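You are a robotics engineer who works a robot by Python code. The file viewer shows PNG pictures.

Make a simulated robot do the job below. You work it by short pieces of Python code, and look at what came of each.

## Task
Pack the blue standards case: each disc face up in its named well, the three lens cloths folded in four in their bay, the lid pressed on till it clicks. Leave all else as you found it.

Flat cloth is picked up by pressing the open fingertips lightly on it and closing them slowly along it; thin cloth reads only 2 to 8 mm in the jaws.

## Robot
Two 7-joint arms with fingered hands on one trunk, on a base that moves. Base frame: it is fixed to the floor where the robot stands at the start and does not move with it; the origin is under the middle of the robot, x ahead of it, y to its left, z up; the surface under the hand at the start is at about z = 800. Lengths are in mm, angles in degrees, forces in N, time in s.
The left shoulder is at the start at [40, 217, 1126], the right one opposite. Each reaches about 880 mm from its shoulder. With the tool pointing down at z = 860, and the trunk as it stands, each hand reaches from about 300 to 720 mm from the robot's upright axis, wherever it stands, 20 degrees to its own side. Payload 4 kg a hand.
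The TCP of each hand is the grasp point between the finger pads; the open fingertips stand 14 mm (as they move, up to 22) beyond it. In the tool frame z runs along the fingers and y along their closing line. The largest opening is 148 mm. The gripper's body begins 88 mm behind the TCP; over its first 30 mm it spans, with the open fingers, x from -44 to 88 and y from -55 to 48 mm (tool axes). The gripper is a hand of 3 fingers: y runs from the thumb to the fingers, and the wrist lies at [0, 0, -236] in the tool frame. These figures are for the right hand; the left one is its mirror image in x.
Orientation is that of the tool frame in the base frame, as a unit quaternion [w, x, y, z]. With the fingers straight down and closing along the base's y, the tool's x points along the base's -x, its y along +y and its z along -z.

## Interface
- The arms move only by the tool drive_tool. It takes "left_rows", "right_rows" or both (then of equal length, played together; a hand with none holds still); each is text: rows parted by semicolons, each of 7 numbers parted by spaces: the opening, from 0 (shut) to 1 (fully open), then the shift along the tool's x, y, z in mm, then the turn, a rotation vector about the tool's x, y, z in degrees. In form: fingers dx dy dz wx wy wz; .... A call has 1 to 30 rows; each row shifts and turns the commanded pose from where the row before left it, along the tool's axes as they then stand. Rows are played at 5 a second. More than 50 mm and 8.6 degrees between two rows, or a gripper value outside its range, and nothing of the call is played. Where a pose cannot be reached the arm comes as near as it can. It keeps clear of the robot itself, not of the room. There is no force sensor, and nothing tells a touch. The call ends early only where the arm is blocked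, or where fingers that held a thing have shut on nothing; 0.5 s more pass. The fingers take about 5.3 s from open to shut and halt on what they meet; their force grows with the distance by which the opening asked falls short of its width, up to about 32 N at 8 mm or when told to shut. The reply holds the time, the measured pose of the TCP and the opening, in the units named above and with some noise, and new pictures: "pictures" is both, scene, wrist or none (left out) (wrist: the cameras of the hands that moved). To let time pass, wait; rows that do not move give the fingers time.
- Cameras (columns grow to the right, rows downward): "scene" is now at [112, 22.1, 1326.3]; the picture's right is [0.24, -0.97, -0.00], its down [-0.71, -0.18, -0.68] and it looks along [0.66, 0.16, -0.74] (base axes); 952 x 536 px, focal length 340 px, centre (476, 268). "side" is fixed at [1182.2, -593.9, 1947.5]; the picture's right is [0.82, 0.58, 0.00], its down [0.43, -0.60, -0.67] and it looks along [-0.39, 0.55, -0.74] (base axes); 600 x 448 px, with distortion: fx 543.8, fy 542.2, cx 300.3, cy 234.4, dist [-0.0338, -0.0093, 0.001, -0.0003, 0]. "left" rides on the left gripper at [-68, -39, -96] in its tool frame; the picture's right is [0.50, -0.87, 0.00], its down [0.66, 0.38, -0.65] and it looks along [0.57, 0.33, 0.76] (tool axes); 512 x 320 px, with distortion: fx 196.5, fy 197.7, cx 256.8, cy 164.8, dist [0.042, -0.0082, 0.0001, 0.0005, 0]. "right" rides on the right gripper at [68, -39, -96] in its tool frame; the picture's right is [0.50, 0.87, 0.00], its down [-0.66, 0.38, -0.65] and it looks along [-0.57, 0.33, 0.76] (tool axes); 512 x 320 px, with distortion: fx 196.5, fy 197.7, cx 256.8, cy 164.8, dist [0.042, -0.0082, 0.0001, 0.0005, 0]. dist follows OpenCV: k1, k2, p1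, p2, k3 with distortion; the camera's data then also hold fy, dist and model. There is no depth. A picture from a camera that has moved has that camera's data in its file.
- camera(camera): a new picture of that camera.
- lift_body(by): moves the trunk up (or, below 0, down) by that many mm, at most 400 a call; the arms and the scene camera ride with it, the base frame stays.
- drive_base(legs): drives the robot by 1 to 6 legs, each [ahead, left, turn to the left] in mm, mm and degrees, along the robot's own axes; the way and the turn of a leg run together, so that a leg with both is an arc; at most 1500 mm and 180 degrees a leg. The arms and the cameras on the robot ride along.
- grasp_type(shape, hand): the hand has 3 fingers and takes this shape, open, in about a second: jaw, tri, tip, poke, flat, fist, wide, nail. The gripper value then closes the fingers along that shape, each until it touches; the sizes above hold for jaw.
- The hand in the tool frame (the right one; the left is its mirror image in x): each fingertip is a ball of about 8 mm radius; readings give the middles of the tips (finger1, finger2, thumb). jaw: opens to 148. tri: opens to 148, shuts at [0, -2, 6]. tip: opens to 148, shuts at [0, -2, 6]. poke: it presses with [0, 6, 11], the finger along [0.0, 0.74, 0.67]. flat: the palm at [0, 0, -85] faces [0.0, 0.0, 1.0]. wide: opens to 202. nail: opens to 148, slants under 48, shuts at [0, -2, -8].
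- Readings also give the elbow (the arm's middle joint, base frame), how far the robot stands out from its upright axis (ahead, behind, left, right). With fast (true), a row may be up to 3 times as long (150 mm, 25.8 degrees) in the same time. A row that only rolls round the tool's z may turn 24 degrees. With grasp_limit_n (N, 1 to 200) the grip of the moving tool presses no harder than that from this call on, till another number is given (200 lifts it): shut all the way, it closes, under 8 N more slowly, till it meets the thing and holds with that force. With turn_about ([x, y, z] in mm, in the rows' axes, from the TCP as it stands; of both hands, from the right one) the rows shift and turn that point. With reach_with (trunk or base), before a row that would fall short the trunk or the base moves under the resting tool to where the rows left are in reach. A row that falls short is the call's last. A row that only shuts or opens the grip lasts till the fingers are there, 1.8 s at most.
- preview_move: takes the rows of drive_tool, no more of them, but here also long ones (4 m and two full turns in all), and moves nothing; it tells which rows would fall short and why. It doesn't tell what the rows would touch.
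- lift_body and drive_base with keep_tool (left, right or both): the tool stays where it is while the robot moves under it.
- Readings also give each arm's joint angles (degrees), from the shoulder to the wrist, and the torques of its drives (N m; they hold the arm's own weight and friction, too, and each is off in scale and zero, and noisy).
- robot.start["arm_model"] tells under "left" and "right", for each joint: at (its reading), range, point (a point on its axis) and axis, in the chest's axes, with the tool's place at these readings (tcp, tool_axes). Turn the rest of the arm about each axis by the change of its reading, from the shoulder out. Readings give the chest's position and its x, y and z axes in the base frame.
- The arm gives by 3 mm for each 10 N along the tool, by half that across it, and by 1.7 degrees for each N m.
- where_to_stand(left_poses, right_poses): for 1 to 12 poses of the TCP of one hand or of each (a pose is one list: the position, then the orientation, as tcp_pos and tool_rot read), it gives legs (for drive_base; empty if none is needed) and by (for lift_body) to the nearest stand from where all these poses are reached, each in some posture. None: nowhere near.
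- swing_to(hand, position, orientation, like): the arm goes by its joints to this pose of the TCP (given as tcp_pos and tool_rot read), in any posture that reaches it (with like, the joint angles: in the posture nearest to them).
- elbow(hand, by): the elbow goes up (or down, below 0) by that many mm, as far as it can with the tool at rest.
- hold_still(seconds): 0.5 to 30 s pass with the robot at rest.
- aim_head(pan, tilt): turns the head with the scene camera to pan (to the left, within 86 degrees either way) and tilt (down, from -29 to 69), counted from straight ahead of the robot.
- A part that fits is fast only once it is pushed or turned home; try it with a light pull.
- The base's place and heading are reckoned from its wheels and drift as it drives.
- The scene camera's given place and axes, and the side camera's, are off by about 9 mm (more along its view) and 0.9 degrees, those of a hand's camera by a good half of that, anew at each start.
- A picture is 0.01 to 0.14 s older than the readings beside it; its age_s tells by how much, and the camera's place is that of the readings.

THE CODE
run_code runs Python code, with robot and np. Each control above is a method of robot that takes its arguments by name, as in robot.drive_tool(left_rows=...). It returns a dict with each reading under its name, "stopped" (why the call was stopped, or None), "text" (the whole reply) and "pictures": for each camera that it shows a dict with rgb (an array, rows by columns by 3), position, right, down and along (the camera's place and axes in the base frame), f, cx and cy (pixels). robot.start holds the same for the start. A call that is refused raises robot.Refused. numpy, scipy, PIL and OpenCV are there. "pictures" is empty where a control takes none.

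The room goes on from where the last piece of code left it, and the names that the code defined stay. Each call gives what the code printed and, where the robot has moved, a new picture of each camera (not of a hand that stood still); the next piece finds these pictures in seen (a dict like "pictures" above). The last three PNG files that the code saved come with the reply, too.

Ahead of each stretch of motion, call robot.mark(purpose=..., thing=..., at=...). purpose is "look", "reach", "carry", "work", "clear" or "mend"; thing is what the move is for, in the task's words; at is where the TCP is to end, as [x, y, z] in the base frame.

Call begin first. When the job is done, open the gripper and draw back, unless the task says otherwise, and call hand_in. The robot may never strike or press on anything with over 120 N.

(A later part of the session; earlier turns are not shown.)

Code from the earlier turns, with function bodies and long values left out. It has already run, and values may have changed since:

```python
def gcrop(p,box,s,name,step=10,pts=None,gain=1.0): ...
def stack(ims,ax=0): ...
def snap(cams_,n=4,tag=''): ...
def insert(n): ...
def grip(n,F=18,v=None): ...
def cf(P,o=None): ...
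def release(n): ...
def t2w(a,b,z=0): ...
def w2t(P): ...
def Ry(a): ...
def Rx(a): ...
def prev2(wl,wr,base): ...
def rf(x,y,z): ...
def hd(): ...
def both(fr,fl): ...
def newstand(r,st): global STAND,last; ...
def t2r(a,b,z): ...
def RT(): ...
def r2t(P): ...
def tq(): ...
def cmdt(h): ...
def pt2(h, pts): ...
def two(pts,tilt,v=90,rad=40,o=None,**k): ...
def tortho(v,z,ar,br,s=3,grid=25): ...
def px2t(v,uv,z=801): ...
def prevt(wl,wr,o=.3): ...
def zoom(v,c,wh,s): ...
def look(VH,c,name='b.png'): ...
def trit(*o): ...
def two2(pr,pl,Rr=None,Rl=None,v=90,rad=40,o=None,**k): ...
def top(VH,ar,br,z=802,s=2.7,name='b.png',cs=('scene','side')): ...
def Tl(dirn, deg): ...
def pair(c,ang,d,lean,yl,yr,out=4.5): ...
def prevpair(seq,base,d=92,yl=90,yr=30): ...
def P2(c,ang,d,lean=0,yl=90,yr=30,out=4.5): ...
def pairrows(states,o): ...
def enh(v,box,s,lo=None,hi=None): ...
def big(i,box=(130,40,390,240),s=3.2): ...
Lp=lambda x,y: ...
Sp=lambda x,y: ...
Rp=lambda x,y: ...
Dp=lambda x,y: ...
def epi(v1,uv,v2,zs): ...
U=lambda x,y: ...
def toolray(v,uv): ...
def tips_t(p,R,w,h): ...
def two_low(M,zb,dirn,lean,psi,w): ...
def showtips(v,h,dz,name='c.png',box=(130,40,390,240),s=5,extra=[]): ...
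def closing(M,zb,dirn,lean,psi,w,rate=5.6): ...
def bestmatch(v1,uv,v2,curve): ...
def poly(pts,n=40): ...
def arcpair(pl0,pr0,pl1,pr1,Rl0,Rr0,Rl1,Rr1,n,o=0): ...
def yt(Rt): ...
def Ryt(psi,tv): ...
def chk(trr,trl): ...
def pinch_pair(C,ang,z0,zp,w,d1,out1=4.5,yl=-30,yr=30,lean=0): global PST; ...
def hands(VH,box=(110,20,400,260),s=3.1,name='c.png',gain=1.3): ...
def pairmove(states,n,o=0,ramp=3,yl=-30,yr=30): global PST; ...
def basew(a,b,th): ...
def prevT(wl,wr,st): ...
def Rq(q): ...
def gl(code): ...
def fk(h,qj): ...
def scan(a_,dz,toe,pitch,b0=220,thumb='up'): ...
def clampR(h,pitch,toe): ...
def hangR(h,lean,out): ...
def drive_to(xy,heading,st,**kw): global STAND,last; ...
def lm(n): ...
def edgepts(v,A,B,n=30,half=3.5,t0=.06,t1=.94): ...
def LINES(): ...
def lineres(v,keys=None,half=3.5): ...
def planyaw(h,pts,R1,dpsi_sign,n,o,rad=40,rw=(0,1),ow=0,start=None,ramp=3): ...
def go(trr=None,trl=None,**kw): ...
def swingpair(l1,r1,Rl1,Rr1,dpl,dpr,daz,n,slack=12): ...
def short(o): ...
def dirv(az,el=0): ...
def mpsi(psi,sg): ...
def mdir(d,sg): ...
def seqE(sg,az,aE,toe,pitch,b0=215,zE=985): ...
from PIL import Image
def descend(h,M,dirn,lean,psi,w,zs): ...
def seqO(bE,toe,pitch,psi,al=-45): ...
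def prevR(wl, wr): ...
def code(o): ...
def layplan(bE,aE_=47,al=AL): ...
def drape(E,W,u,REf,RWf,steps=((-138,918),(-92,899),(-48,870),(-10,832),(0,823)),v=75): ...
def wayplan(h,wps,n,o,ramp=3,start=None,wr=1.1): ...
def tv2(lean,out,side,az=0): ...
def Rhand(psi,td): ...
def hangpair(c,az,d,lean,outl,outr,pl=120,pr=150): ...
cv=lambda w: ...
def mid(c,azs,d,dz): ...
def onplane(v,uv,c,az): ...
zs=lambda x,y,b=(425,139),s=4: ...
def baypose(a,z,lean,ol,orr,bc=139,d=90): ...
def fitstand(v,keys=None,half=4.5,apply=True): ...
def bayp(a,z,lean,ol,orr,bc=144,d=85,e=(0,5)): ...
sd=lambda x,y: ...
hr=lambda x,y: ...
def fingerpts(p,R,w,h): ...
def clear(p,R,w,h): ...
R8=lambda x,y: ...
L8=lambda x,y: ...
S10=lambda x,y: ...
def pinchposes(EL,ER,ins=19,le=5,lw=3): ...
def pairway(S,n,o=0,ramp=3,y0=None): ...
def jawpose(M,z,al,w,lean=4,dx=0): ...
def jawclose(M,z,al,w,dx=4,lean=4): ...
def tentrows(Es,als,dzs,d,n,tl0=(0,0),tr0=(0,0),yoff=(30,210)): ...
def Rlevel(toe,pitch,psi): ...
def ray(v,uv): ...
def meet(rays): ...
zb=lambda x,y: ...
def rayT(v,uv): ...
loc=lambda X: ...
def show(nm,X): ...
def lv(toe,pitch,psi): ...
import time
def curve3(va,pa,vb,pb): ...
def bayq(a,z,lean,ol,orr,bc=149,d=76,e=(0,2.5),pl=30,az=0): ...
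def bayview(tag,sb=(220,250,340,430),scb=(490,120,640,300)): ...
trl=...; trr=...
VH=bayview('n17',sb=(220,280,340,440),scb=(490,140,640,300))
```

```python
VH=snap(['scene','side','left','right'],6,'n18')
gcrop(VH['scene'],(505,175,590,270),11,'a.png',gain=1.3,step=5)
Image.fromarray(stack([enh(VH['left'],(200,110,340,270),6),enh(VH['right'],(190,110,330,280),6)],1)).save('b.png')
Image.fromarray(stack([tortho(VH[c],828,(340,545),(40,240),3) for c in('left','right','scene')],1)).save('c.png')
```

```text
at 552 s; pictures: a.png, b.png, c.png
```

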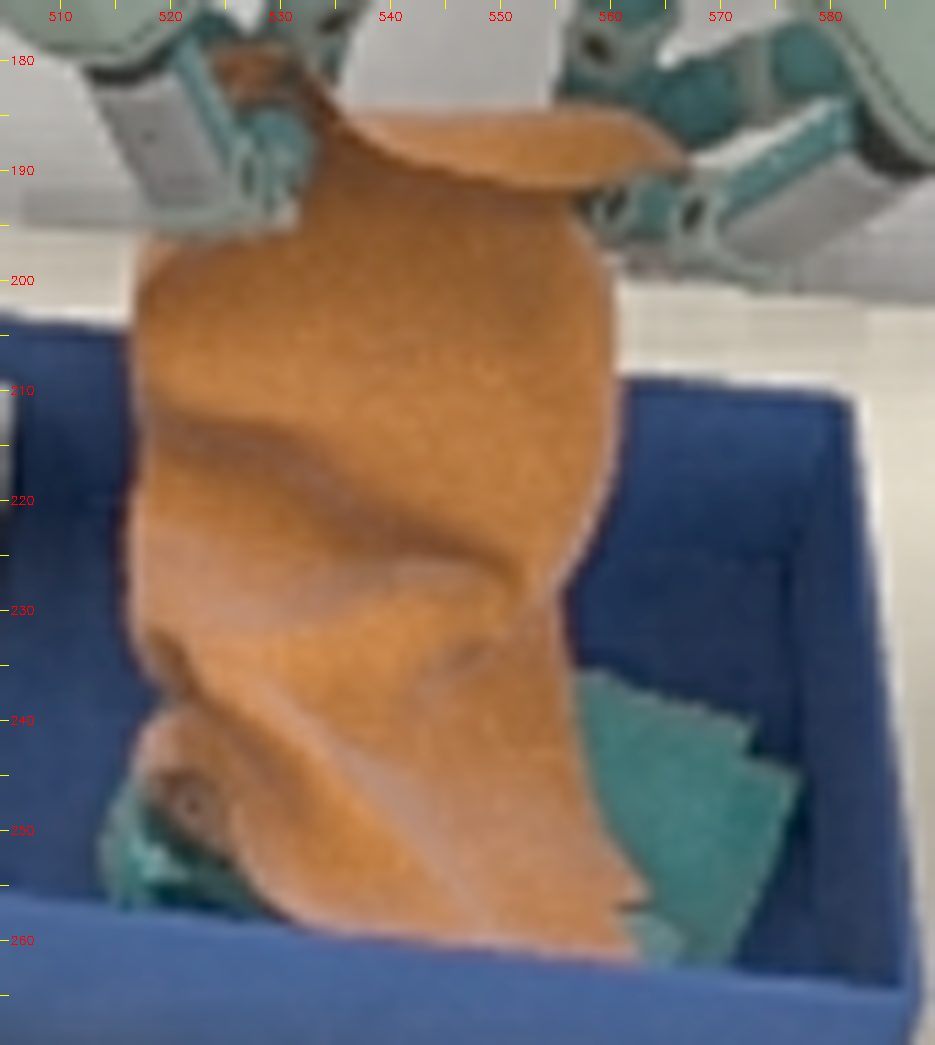

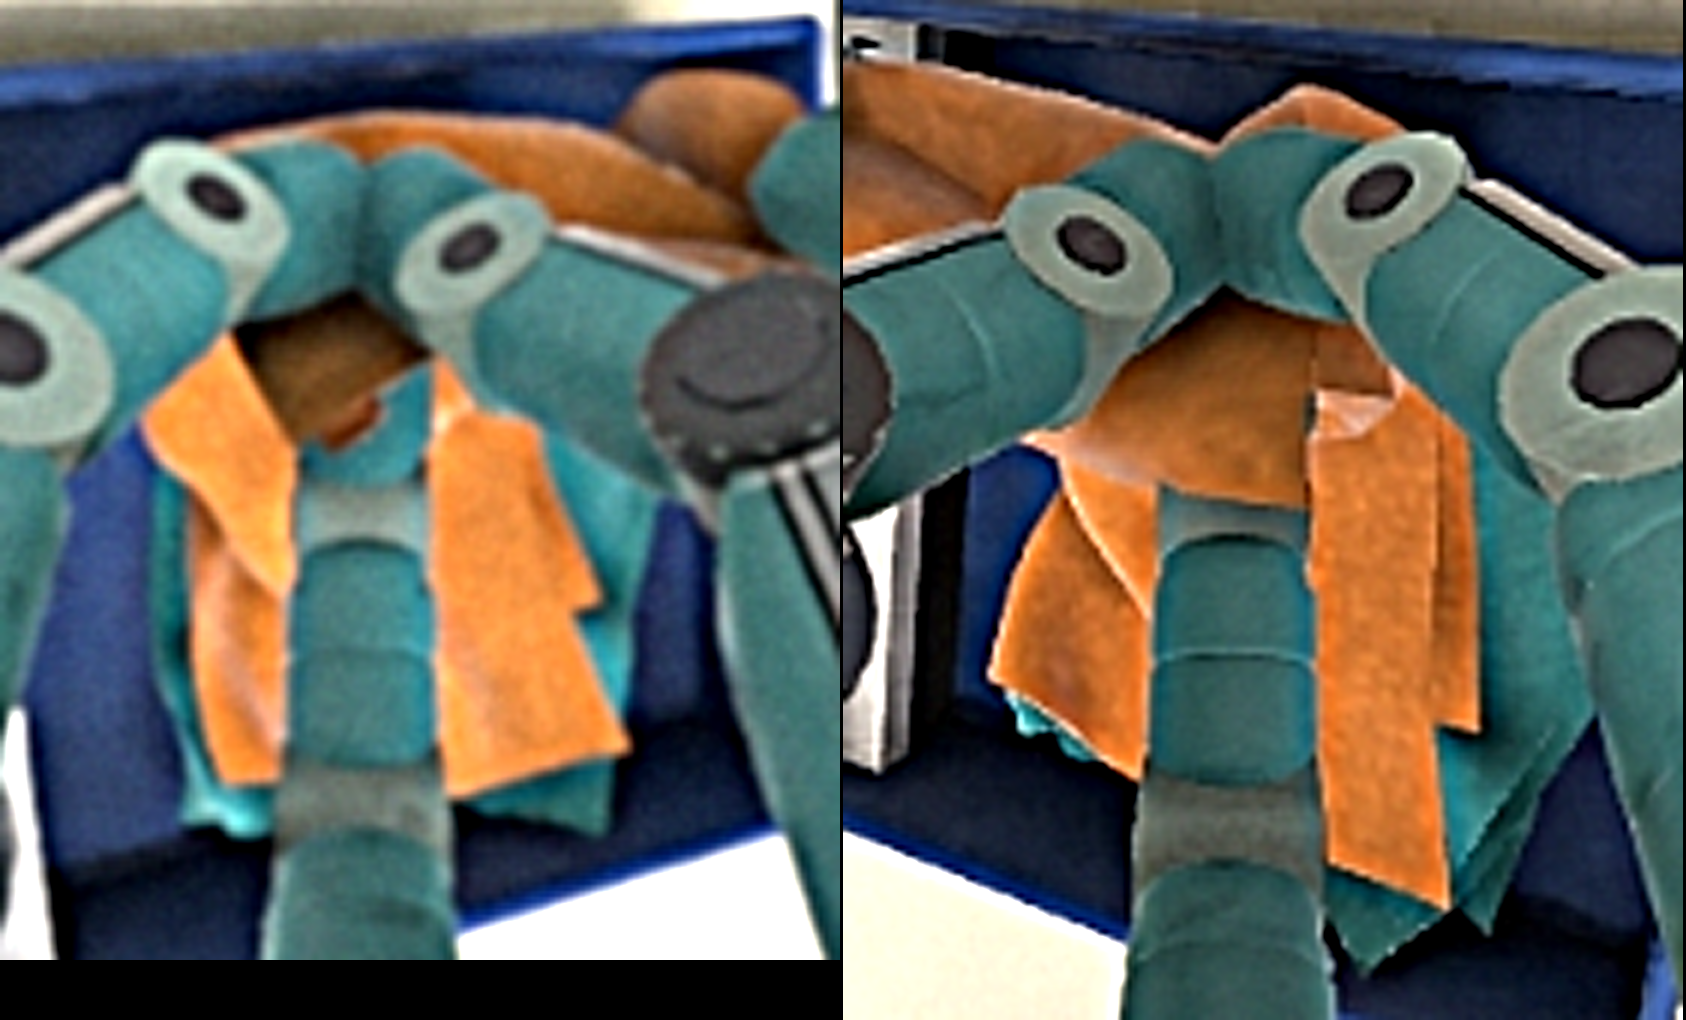

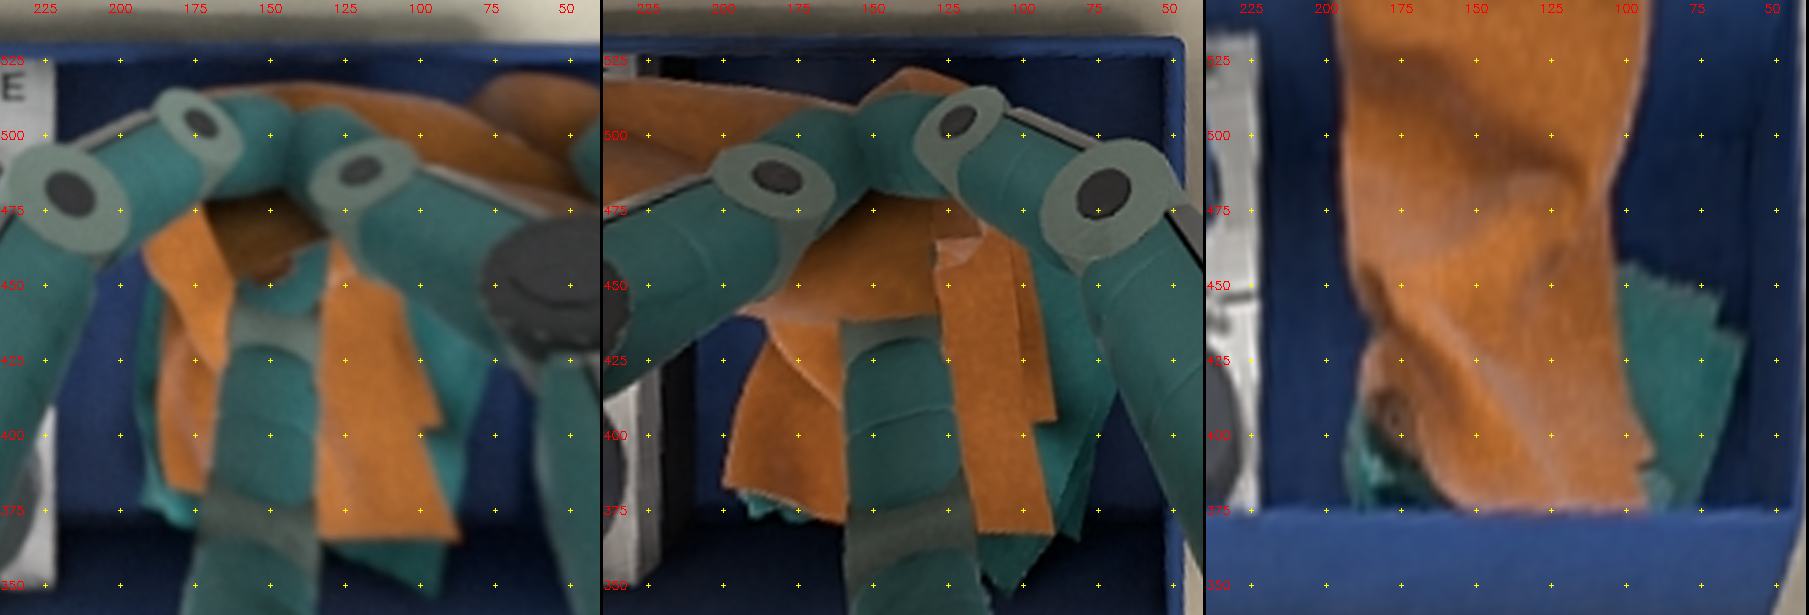

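```python
for z in(862,856,850):
  for lean in(22,28,34,40):
    s=bayq(405,z,lean,18,20,141,e=(0,0))
    print(z,lean,[clear(*cv(s[i]),16,h) for i,h in enumerate(('left','right'))])
```

```text
862 22 [('near', 10.8), ('near', 10.7)]
862 28 [('near', 7.4), ('near', 7.3)]
862 34 [('near', 3.4), ('near', 3.3)]
862 40 [('near', -0.8), ('near', -1.0)]
856 22 [('near', 6.1), ('near', 6.0)]
856 28 [('near', 2.2), ('near', 2.0)]
856 34 [('near', -1.9), ('near', -2.1)]
856 40 [('near', -6.3), ('near', -6.4)]
850 22 [('near', 1.3), ('near', 1.2)]
850 28 [('near', -2.8), ('near', -3.0)]
850 34 [('near', -7.1), ('near', -7.2)]
850 40 [('near', -10.0), ('near', -10.0)]
at 552 s; pictures: none, as the robot has not moved
```

```python
trr,trl=pairway([bayq(490,921,31,20,23,142,e=(0,.5)),bayq(465,902,31,20,22,141,e=(0,0)),bayq(437,882,29,19,21,141,e=(0,0)),bayq(408,864,25,18,20,141,e=(0,0))],13,ramp=3)
chk(trr,trl)
robot.mark(purpose='work',thing='orange lens cloth',at=[float(x) for x in trl[-1][1]])
r=go(trr,trl)
time.sleep(1)
VH=bayview('n19',sb=(210,280,330,440),scb=(480,160,630,300))
Image.fromarray(stack([tortho(VH[c],840,(340,545),(40,240),3) for c in('left','right','side')],1)).save('b.png')
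```

```text
right max step 11.2 max turn 1.2 13
left max step 11.4 max turn 1.2 13
dist [76. 76. 76. 76. 76. 76. 76. 76. 76. 76. 76. 76. 76.]
right t 555.7 tcp [ 786.1 -182.2  863.1] err [-1.2  2.  -0.9] [0.  0.1 0. ] w 0.0 tips [[6.2, 1.9, 7.5], [-8.3, 6.2, 8.0], [-0.1, -5.9, 6.7]] q [79, 21, -81, 77, -127, 72, -30]
left t 555.7 tcp [ 794.5 -108.1  864.1] err [-0.   0.4  0.1] [-0.2  0.  -0.2] w 0.0 tips [[-6.0, 4.6, 8.1], [10.6, 7.0, 7.4], [0.7, -5.1, 8.3]] q [105, 17, -127, 84, -104, 41, 9]
["left joints allow a turn about the tool's z of: [180.0, -200.0]", "right joints allow a turn about the tool's z of: [230.0, -150.0]"]
at 556 s; pictures: scene, right, left, side, a.png, c.png, b.png
```

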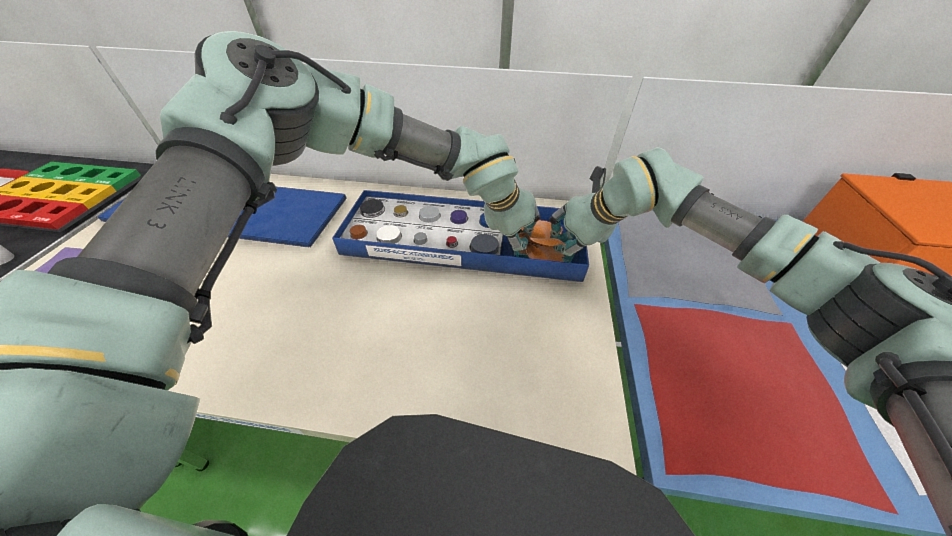

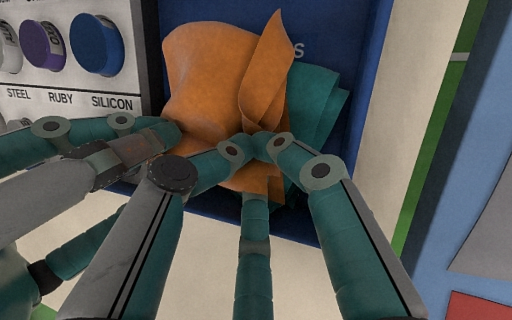

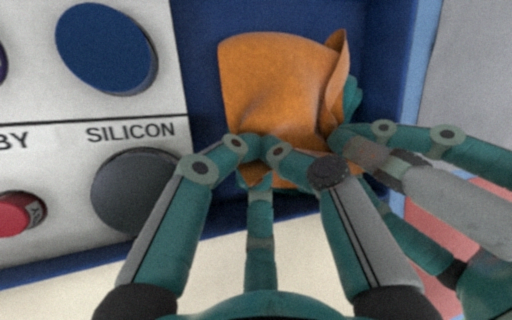

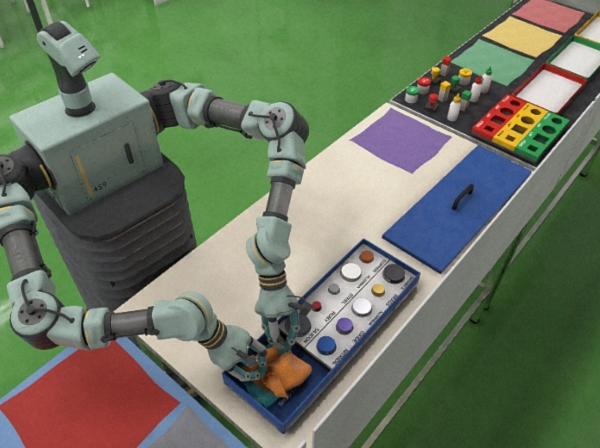

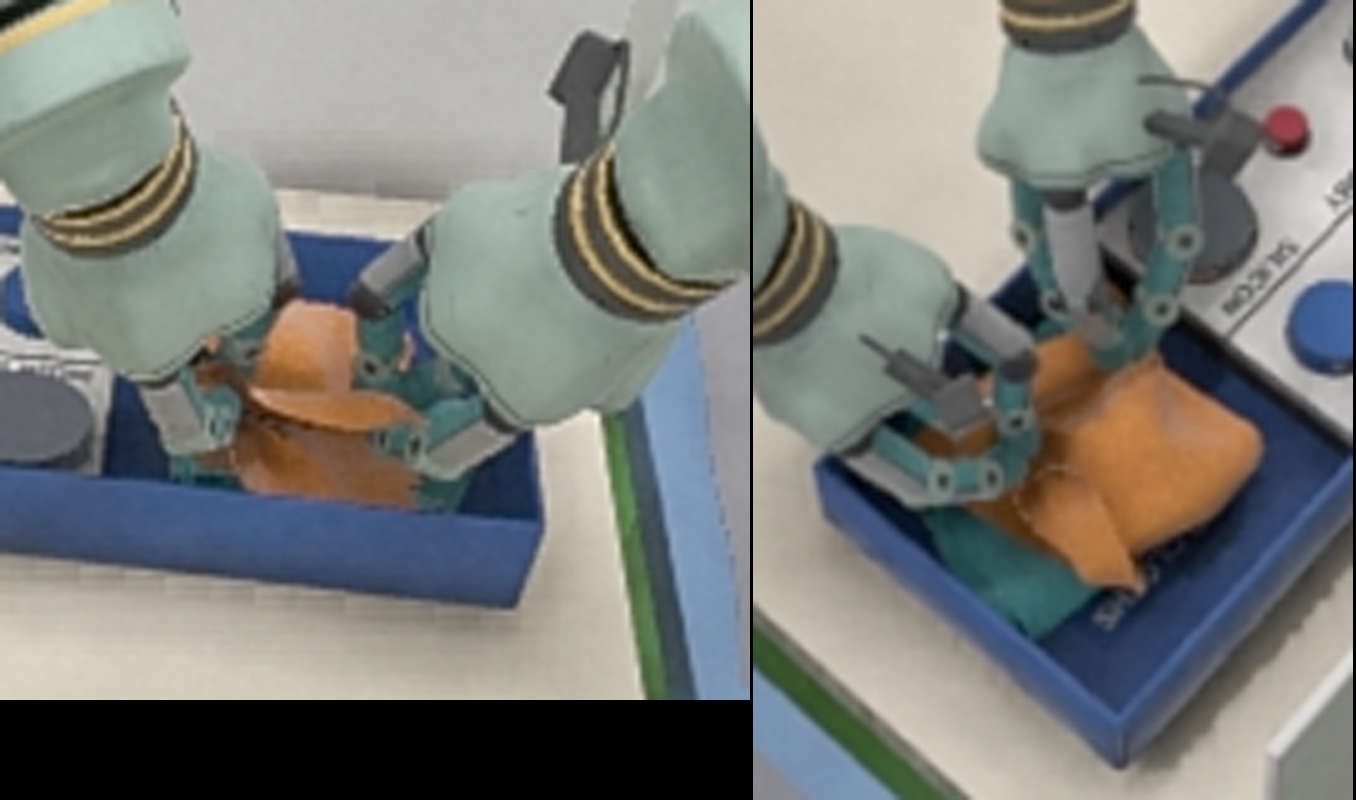

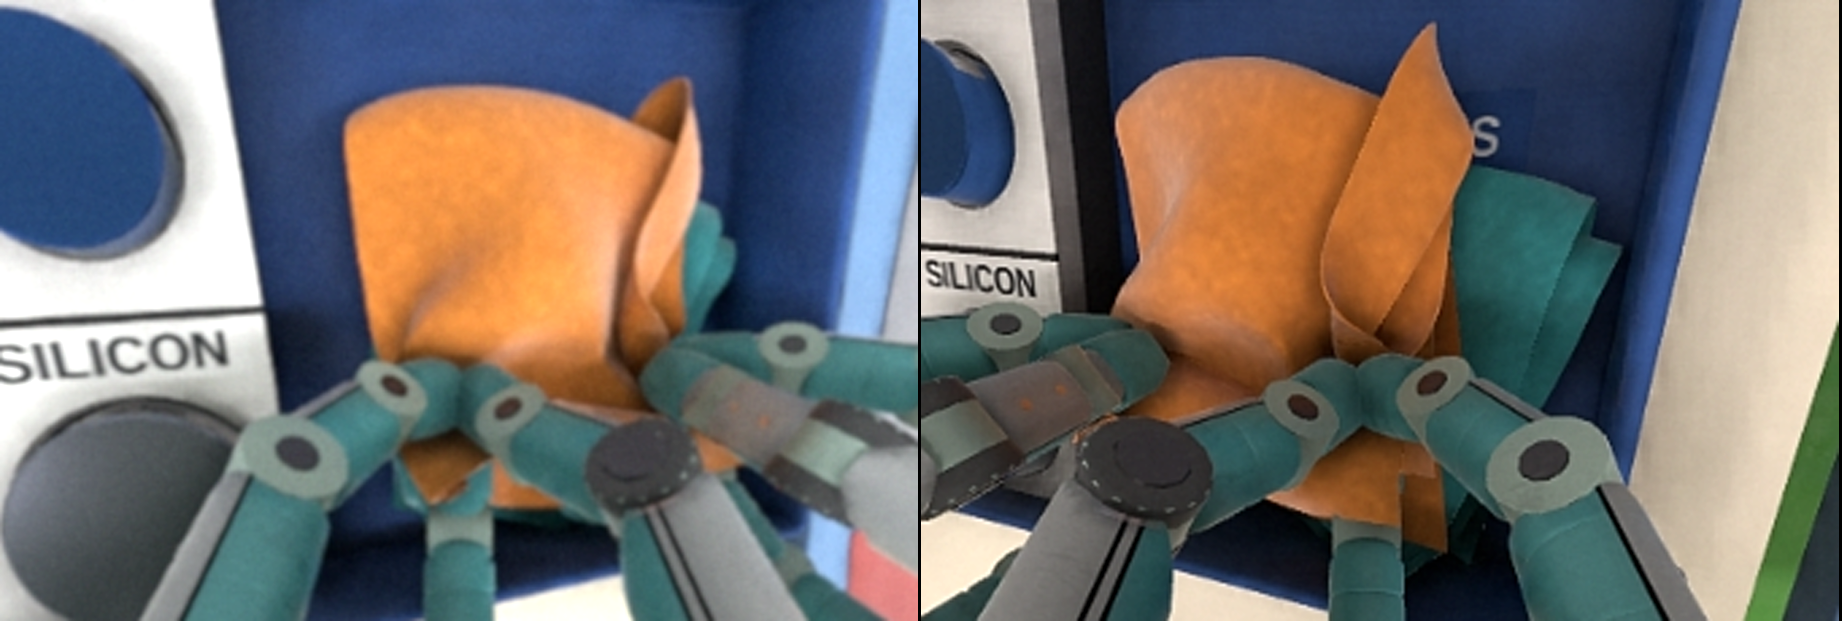

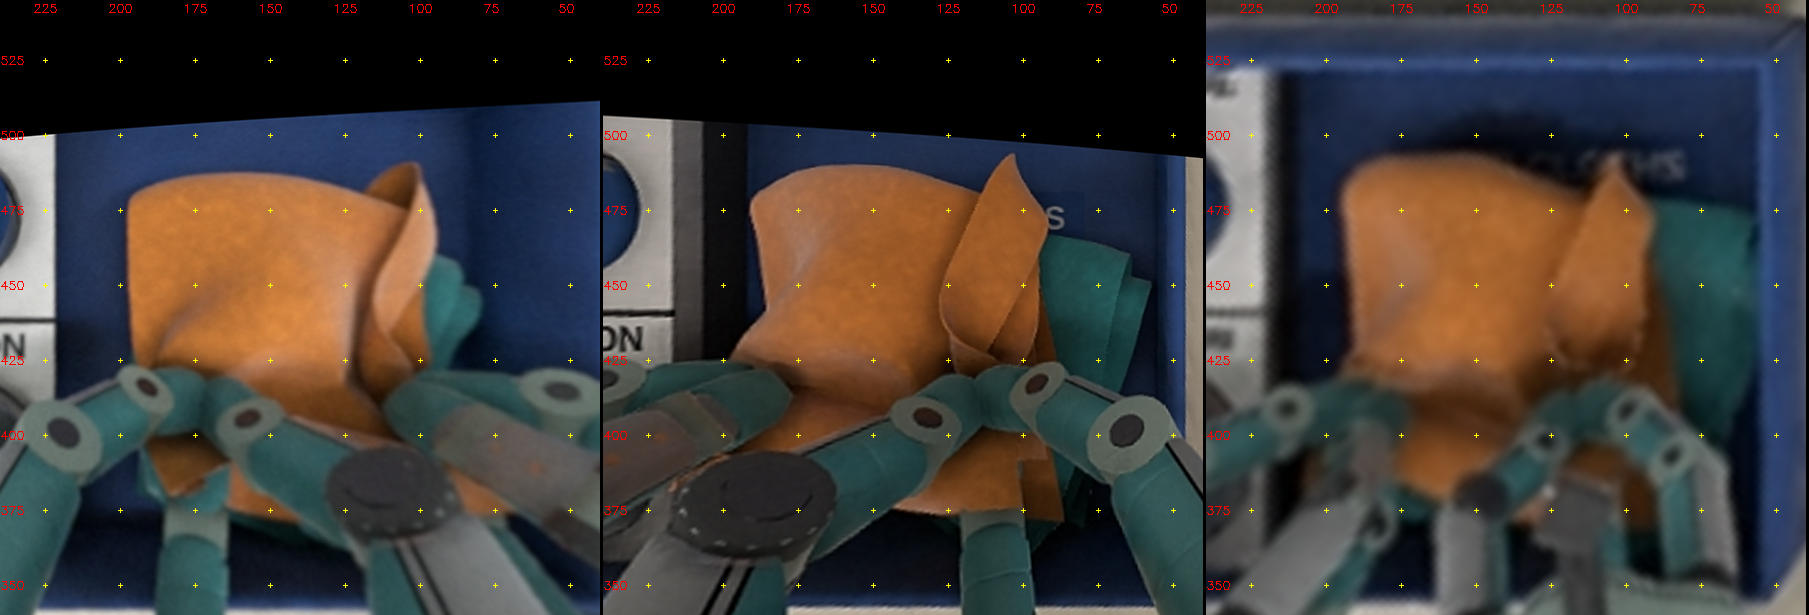

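```python
def hh(s,w=0):
    A,ra=fingerpts(np.array(s[0][0],float),Rhand(*s[0][1:]),w,'left'); B,rb=fingerpts(np.array(s[1][0],float),Rhand(*s[1][1:]),w,'right')
    return round(float((np.linalg.norm(A[:,None]-B[None],axis=2)-ra[:,None]-rb[None]).min()),1)
for ol,orr in((18,20),(22,10),(24,6),(28,2),(30,-2)):
    s=bayq(408,866,25,ol,orr,141,77,e=(0,0))
    print(ol,orr,hh(s),hh(s,16),[clear(*cv(s[i]),16,h) for i,h in enumerate(('left','right'))],code(prevt([cv(s[0])],[cv(s[1])],0)))
gcrop(VH['right'],(200,0,360,215),5,'a.png',gain=1.3)
gcrop(VH['left'],(250,10,380,160),6,'b.png',gain=1.3)
print('peak',trit((VH['right'],(279.5,8.5)),(VH['left'],(344.5,29))))
```

```text
18 20 19.2 11.2 [('near', 14.0), ('near', 13.9)] ok
22 10 14.1 5.8 [('near', 13.8), ('near', 14.4)] ok
24 6 12.6 4.2 [('near', 13.7), ('near', 14.5)] ok
28 2 12.6 4.1 [('near', 13.4), ('near', 14.5)] ok
30 -2 10.9 2.2 [('near', 13.2), ('near', 14.5)] ok
peak (array([491.3, 102.6, 842.4]), np.float64(3.2))
at 556 s; pictures: scene, side, a.png, b.png
```

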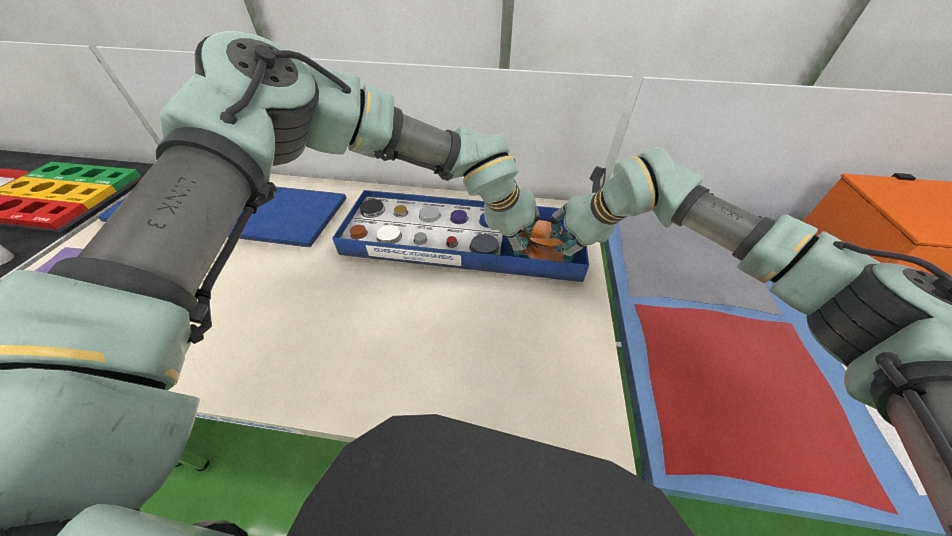

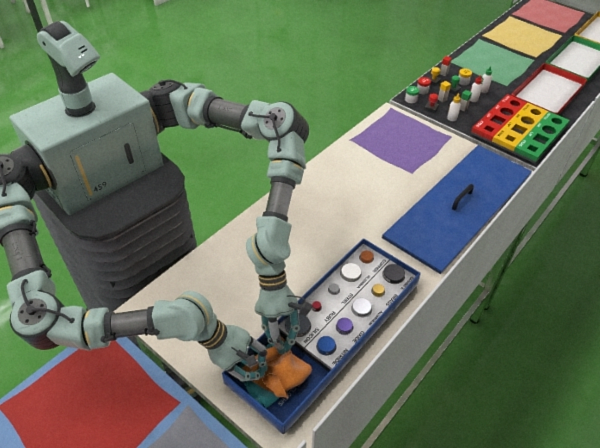

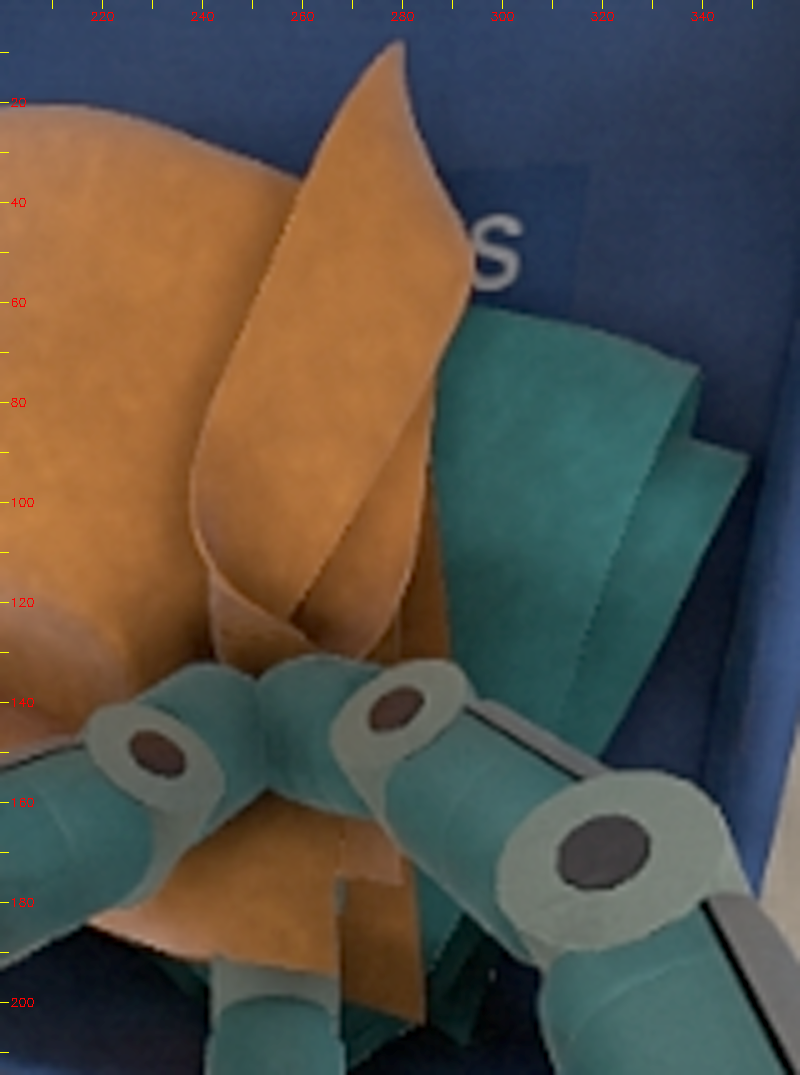

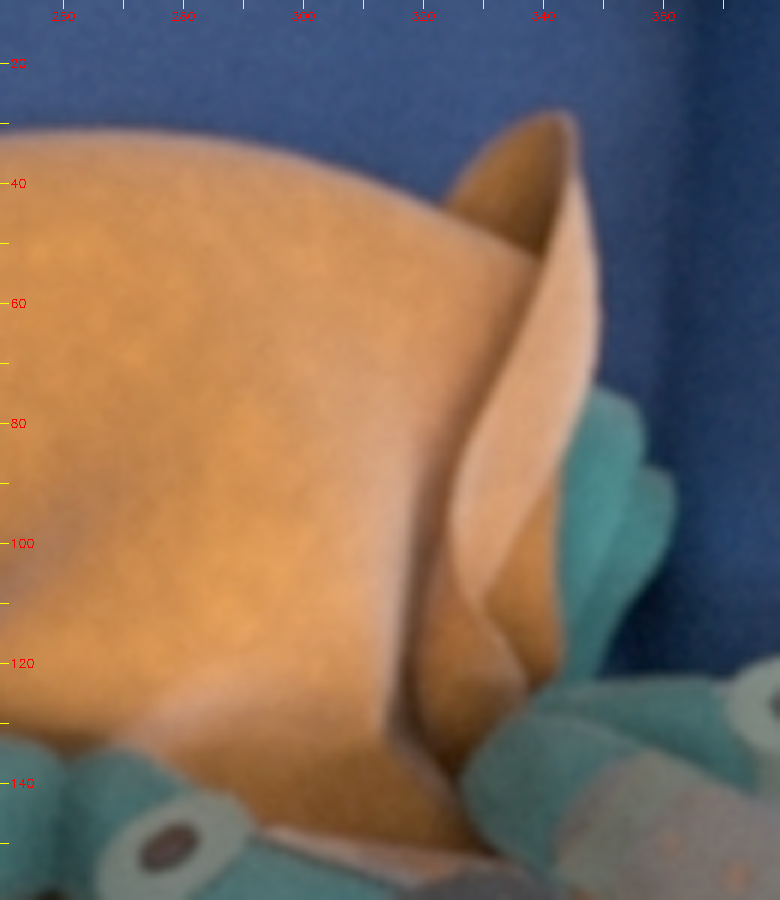

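```python
trr,trl=pairway([bayq(408,866,25,27,2,141,77,e=(0,0))],6,ramp=2)
chk(trr,trl)
robot.mark(purpose='work',thing='orange lens cloth',at=[float(x) for x in trr[-1][1]])
r=go(trr,trl)
time.sleep(1)
VH=bayview('n20',sb=(210,280,330,440),scb=(480,160,630,300))
```

```text
right max step 0.5 max turn 4.1 6
left max step 0.5 max turn 2.0 6
dist [76. 76. 77. 77. 77. 77.]
right t 558.2 tcp [ 787.1 -183.1  865.7] err [-0.1  1.6 -0.3] [0.2 0.2 0. ] w 0.0 tips [[6.2, 1.9, 7.5], [-8.3, 6.2, 8.0], [-0.1, -5.9, 6.7]] q [87, 13, -93, 74, -136, 84, -25]
left t 558.2 tcp [ 795.4 -107.4  866.3] err [0.8 0.6 0.3] [-0.2 -0.1 -0. ] w 0.0 tips [[-6.0, 4.6, 8.1], [10.6, 7.0, 7.4], [0.7, -5.1, 8.3]] q [102, 23, -123, 86, -104, 33, 8]
["left joints allow a turn about the tool's z of: [180.0, -210.0]", "right joints allow a turn about the tool's z of: [210.0, -160.0]"]
at 558 s; pictures: scene, right, left, side, a.png, c.png
```

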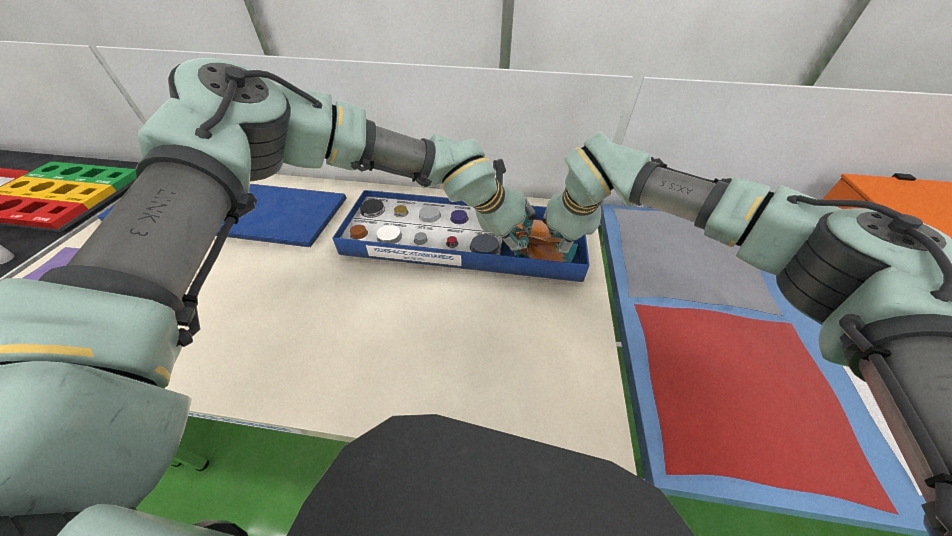

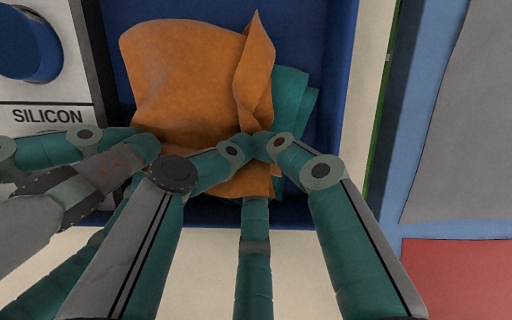

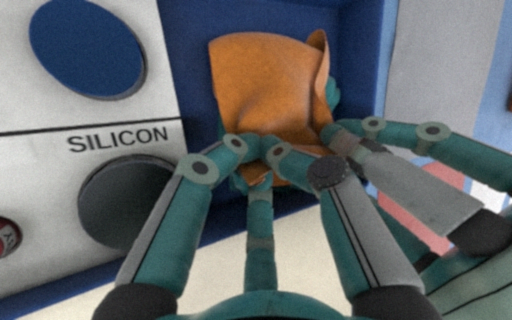

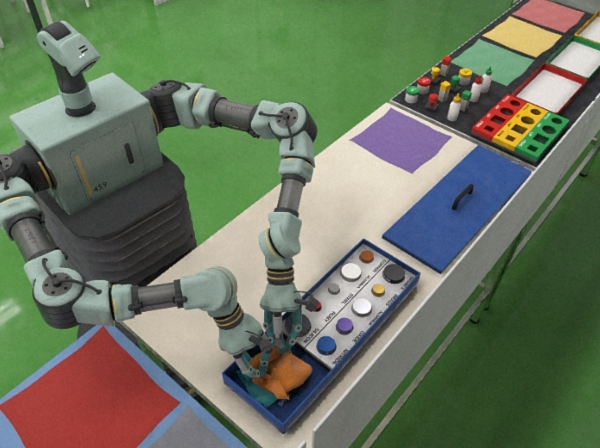

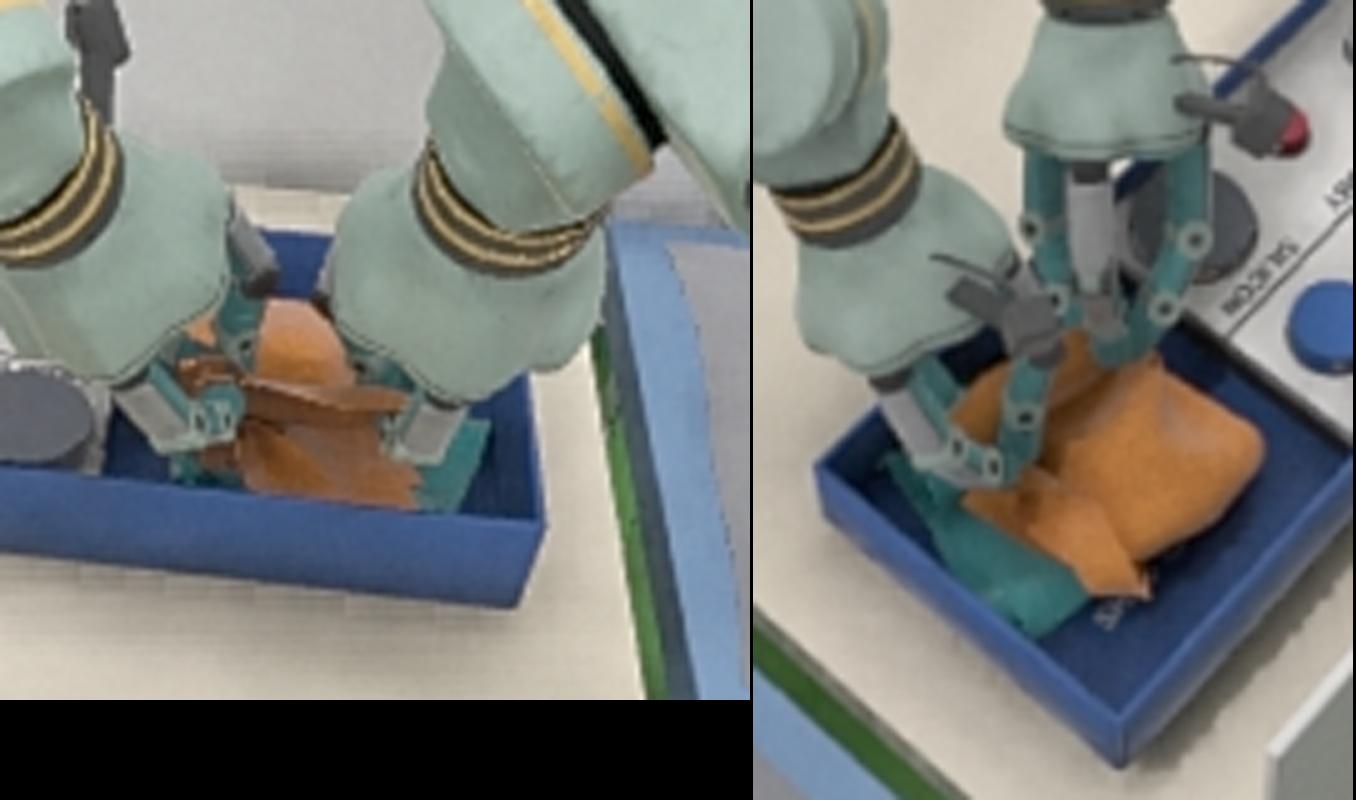

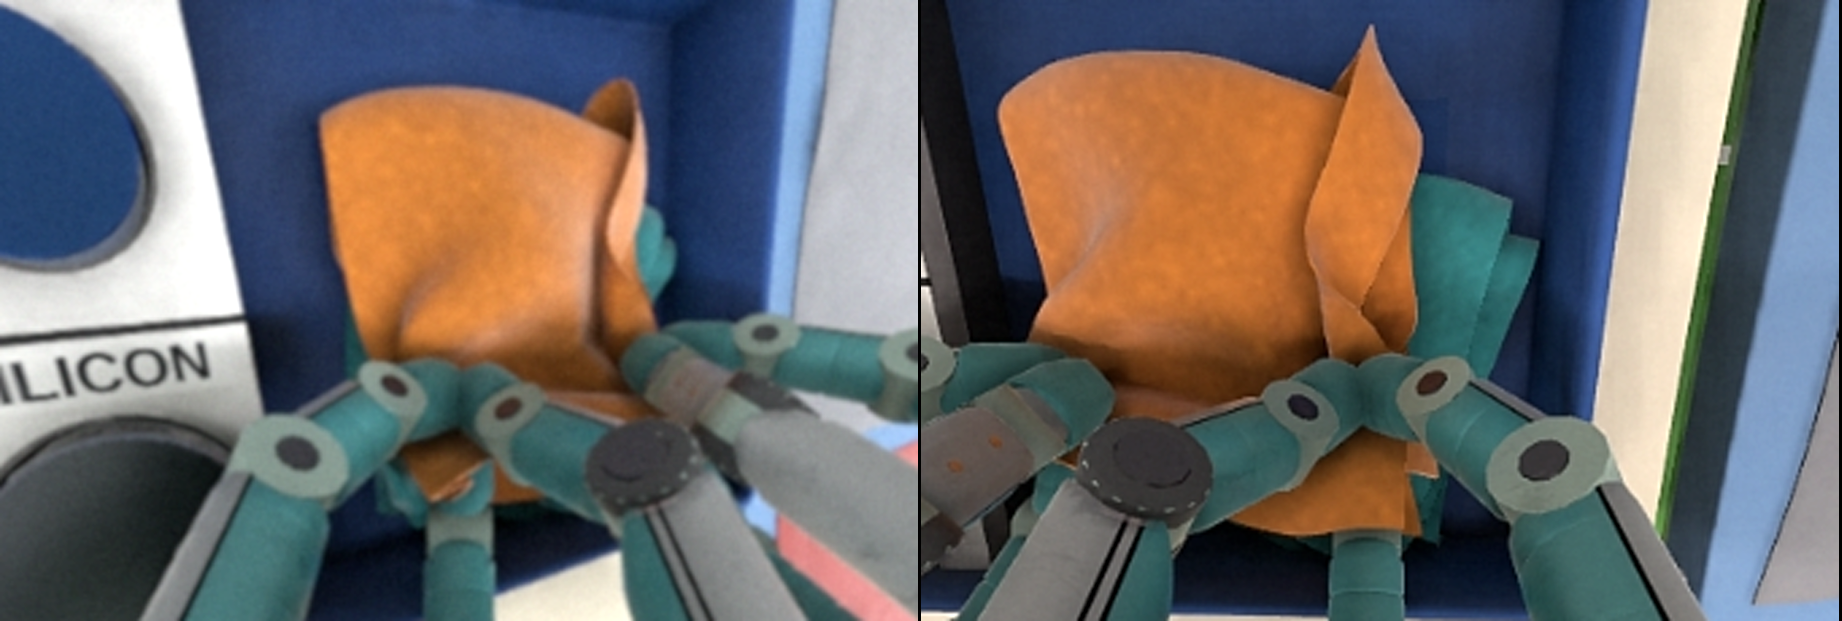

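```python
S=[bayq(436,890,27,25,3,141,77,e=(0,0)),bayq(462,926,26,23,4,141,77,e=(0,0)),bayq(462,968,22,22,4,141,77,e=(0,0)),bayq(438,1012,14,22,4,142,77,e=(0,0))]
print([hh(s) for s in S])
trr,trl=pairway(S,15,ramp=3)
chk(trr,trl)
robot.mark(purpose='mend',thing='orange lens cloth',at=[float(x) for x in trr[-1][1]])
r=go(trr,trl)
time.sleep(1)
VH=bayview('n21')
```

```text
[11.1, 10.1, 9.1, 8.8]
right max step 15.0 max turn 2.1 15
left max step 15.0 max turn 2.1 15
dist [77. 77. 77. 77. 77. 77. 77. 77. 77. 77. 77. 77. 77. 77. 77.]
right t 561.7 tcp [ 819.4 -184.2 1013. ] err [2.2 2.4 1. ] [-0.1 -0.1  0. ] w 0.0 tips [[6.2, 1.9, 7.5], [-8.3, 6.2, 8.0], [-0.1, -5.9, 6.7]] q [102, -1, -92, 34, -117, 102, -62]
left t 561.7 tcp [ 824.9 -109.1 1012.7] err [0.4 0.8 0.7] [ 0.  -0.1  0.1] w 0.0 tips [[-6.0, 4.6, 8.1], [10.6, 7.0, 7.4], [0.7, -5.1, 8.3]] q [110, 15, -114, 58, -77, 71, -37]
["left joints allow a turn about the tool's z of: [130.0, -220.0]", "right joints allow a turn about the tool's z of: [240.0, -110.0]"]
at 562 s; pictures: scene, right, left, side, a.png, c.png
```

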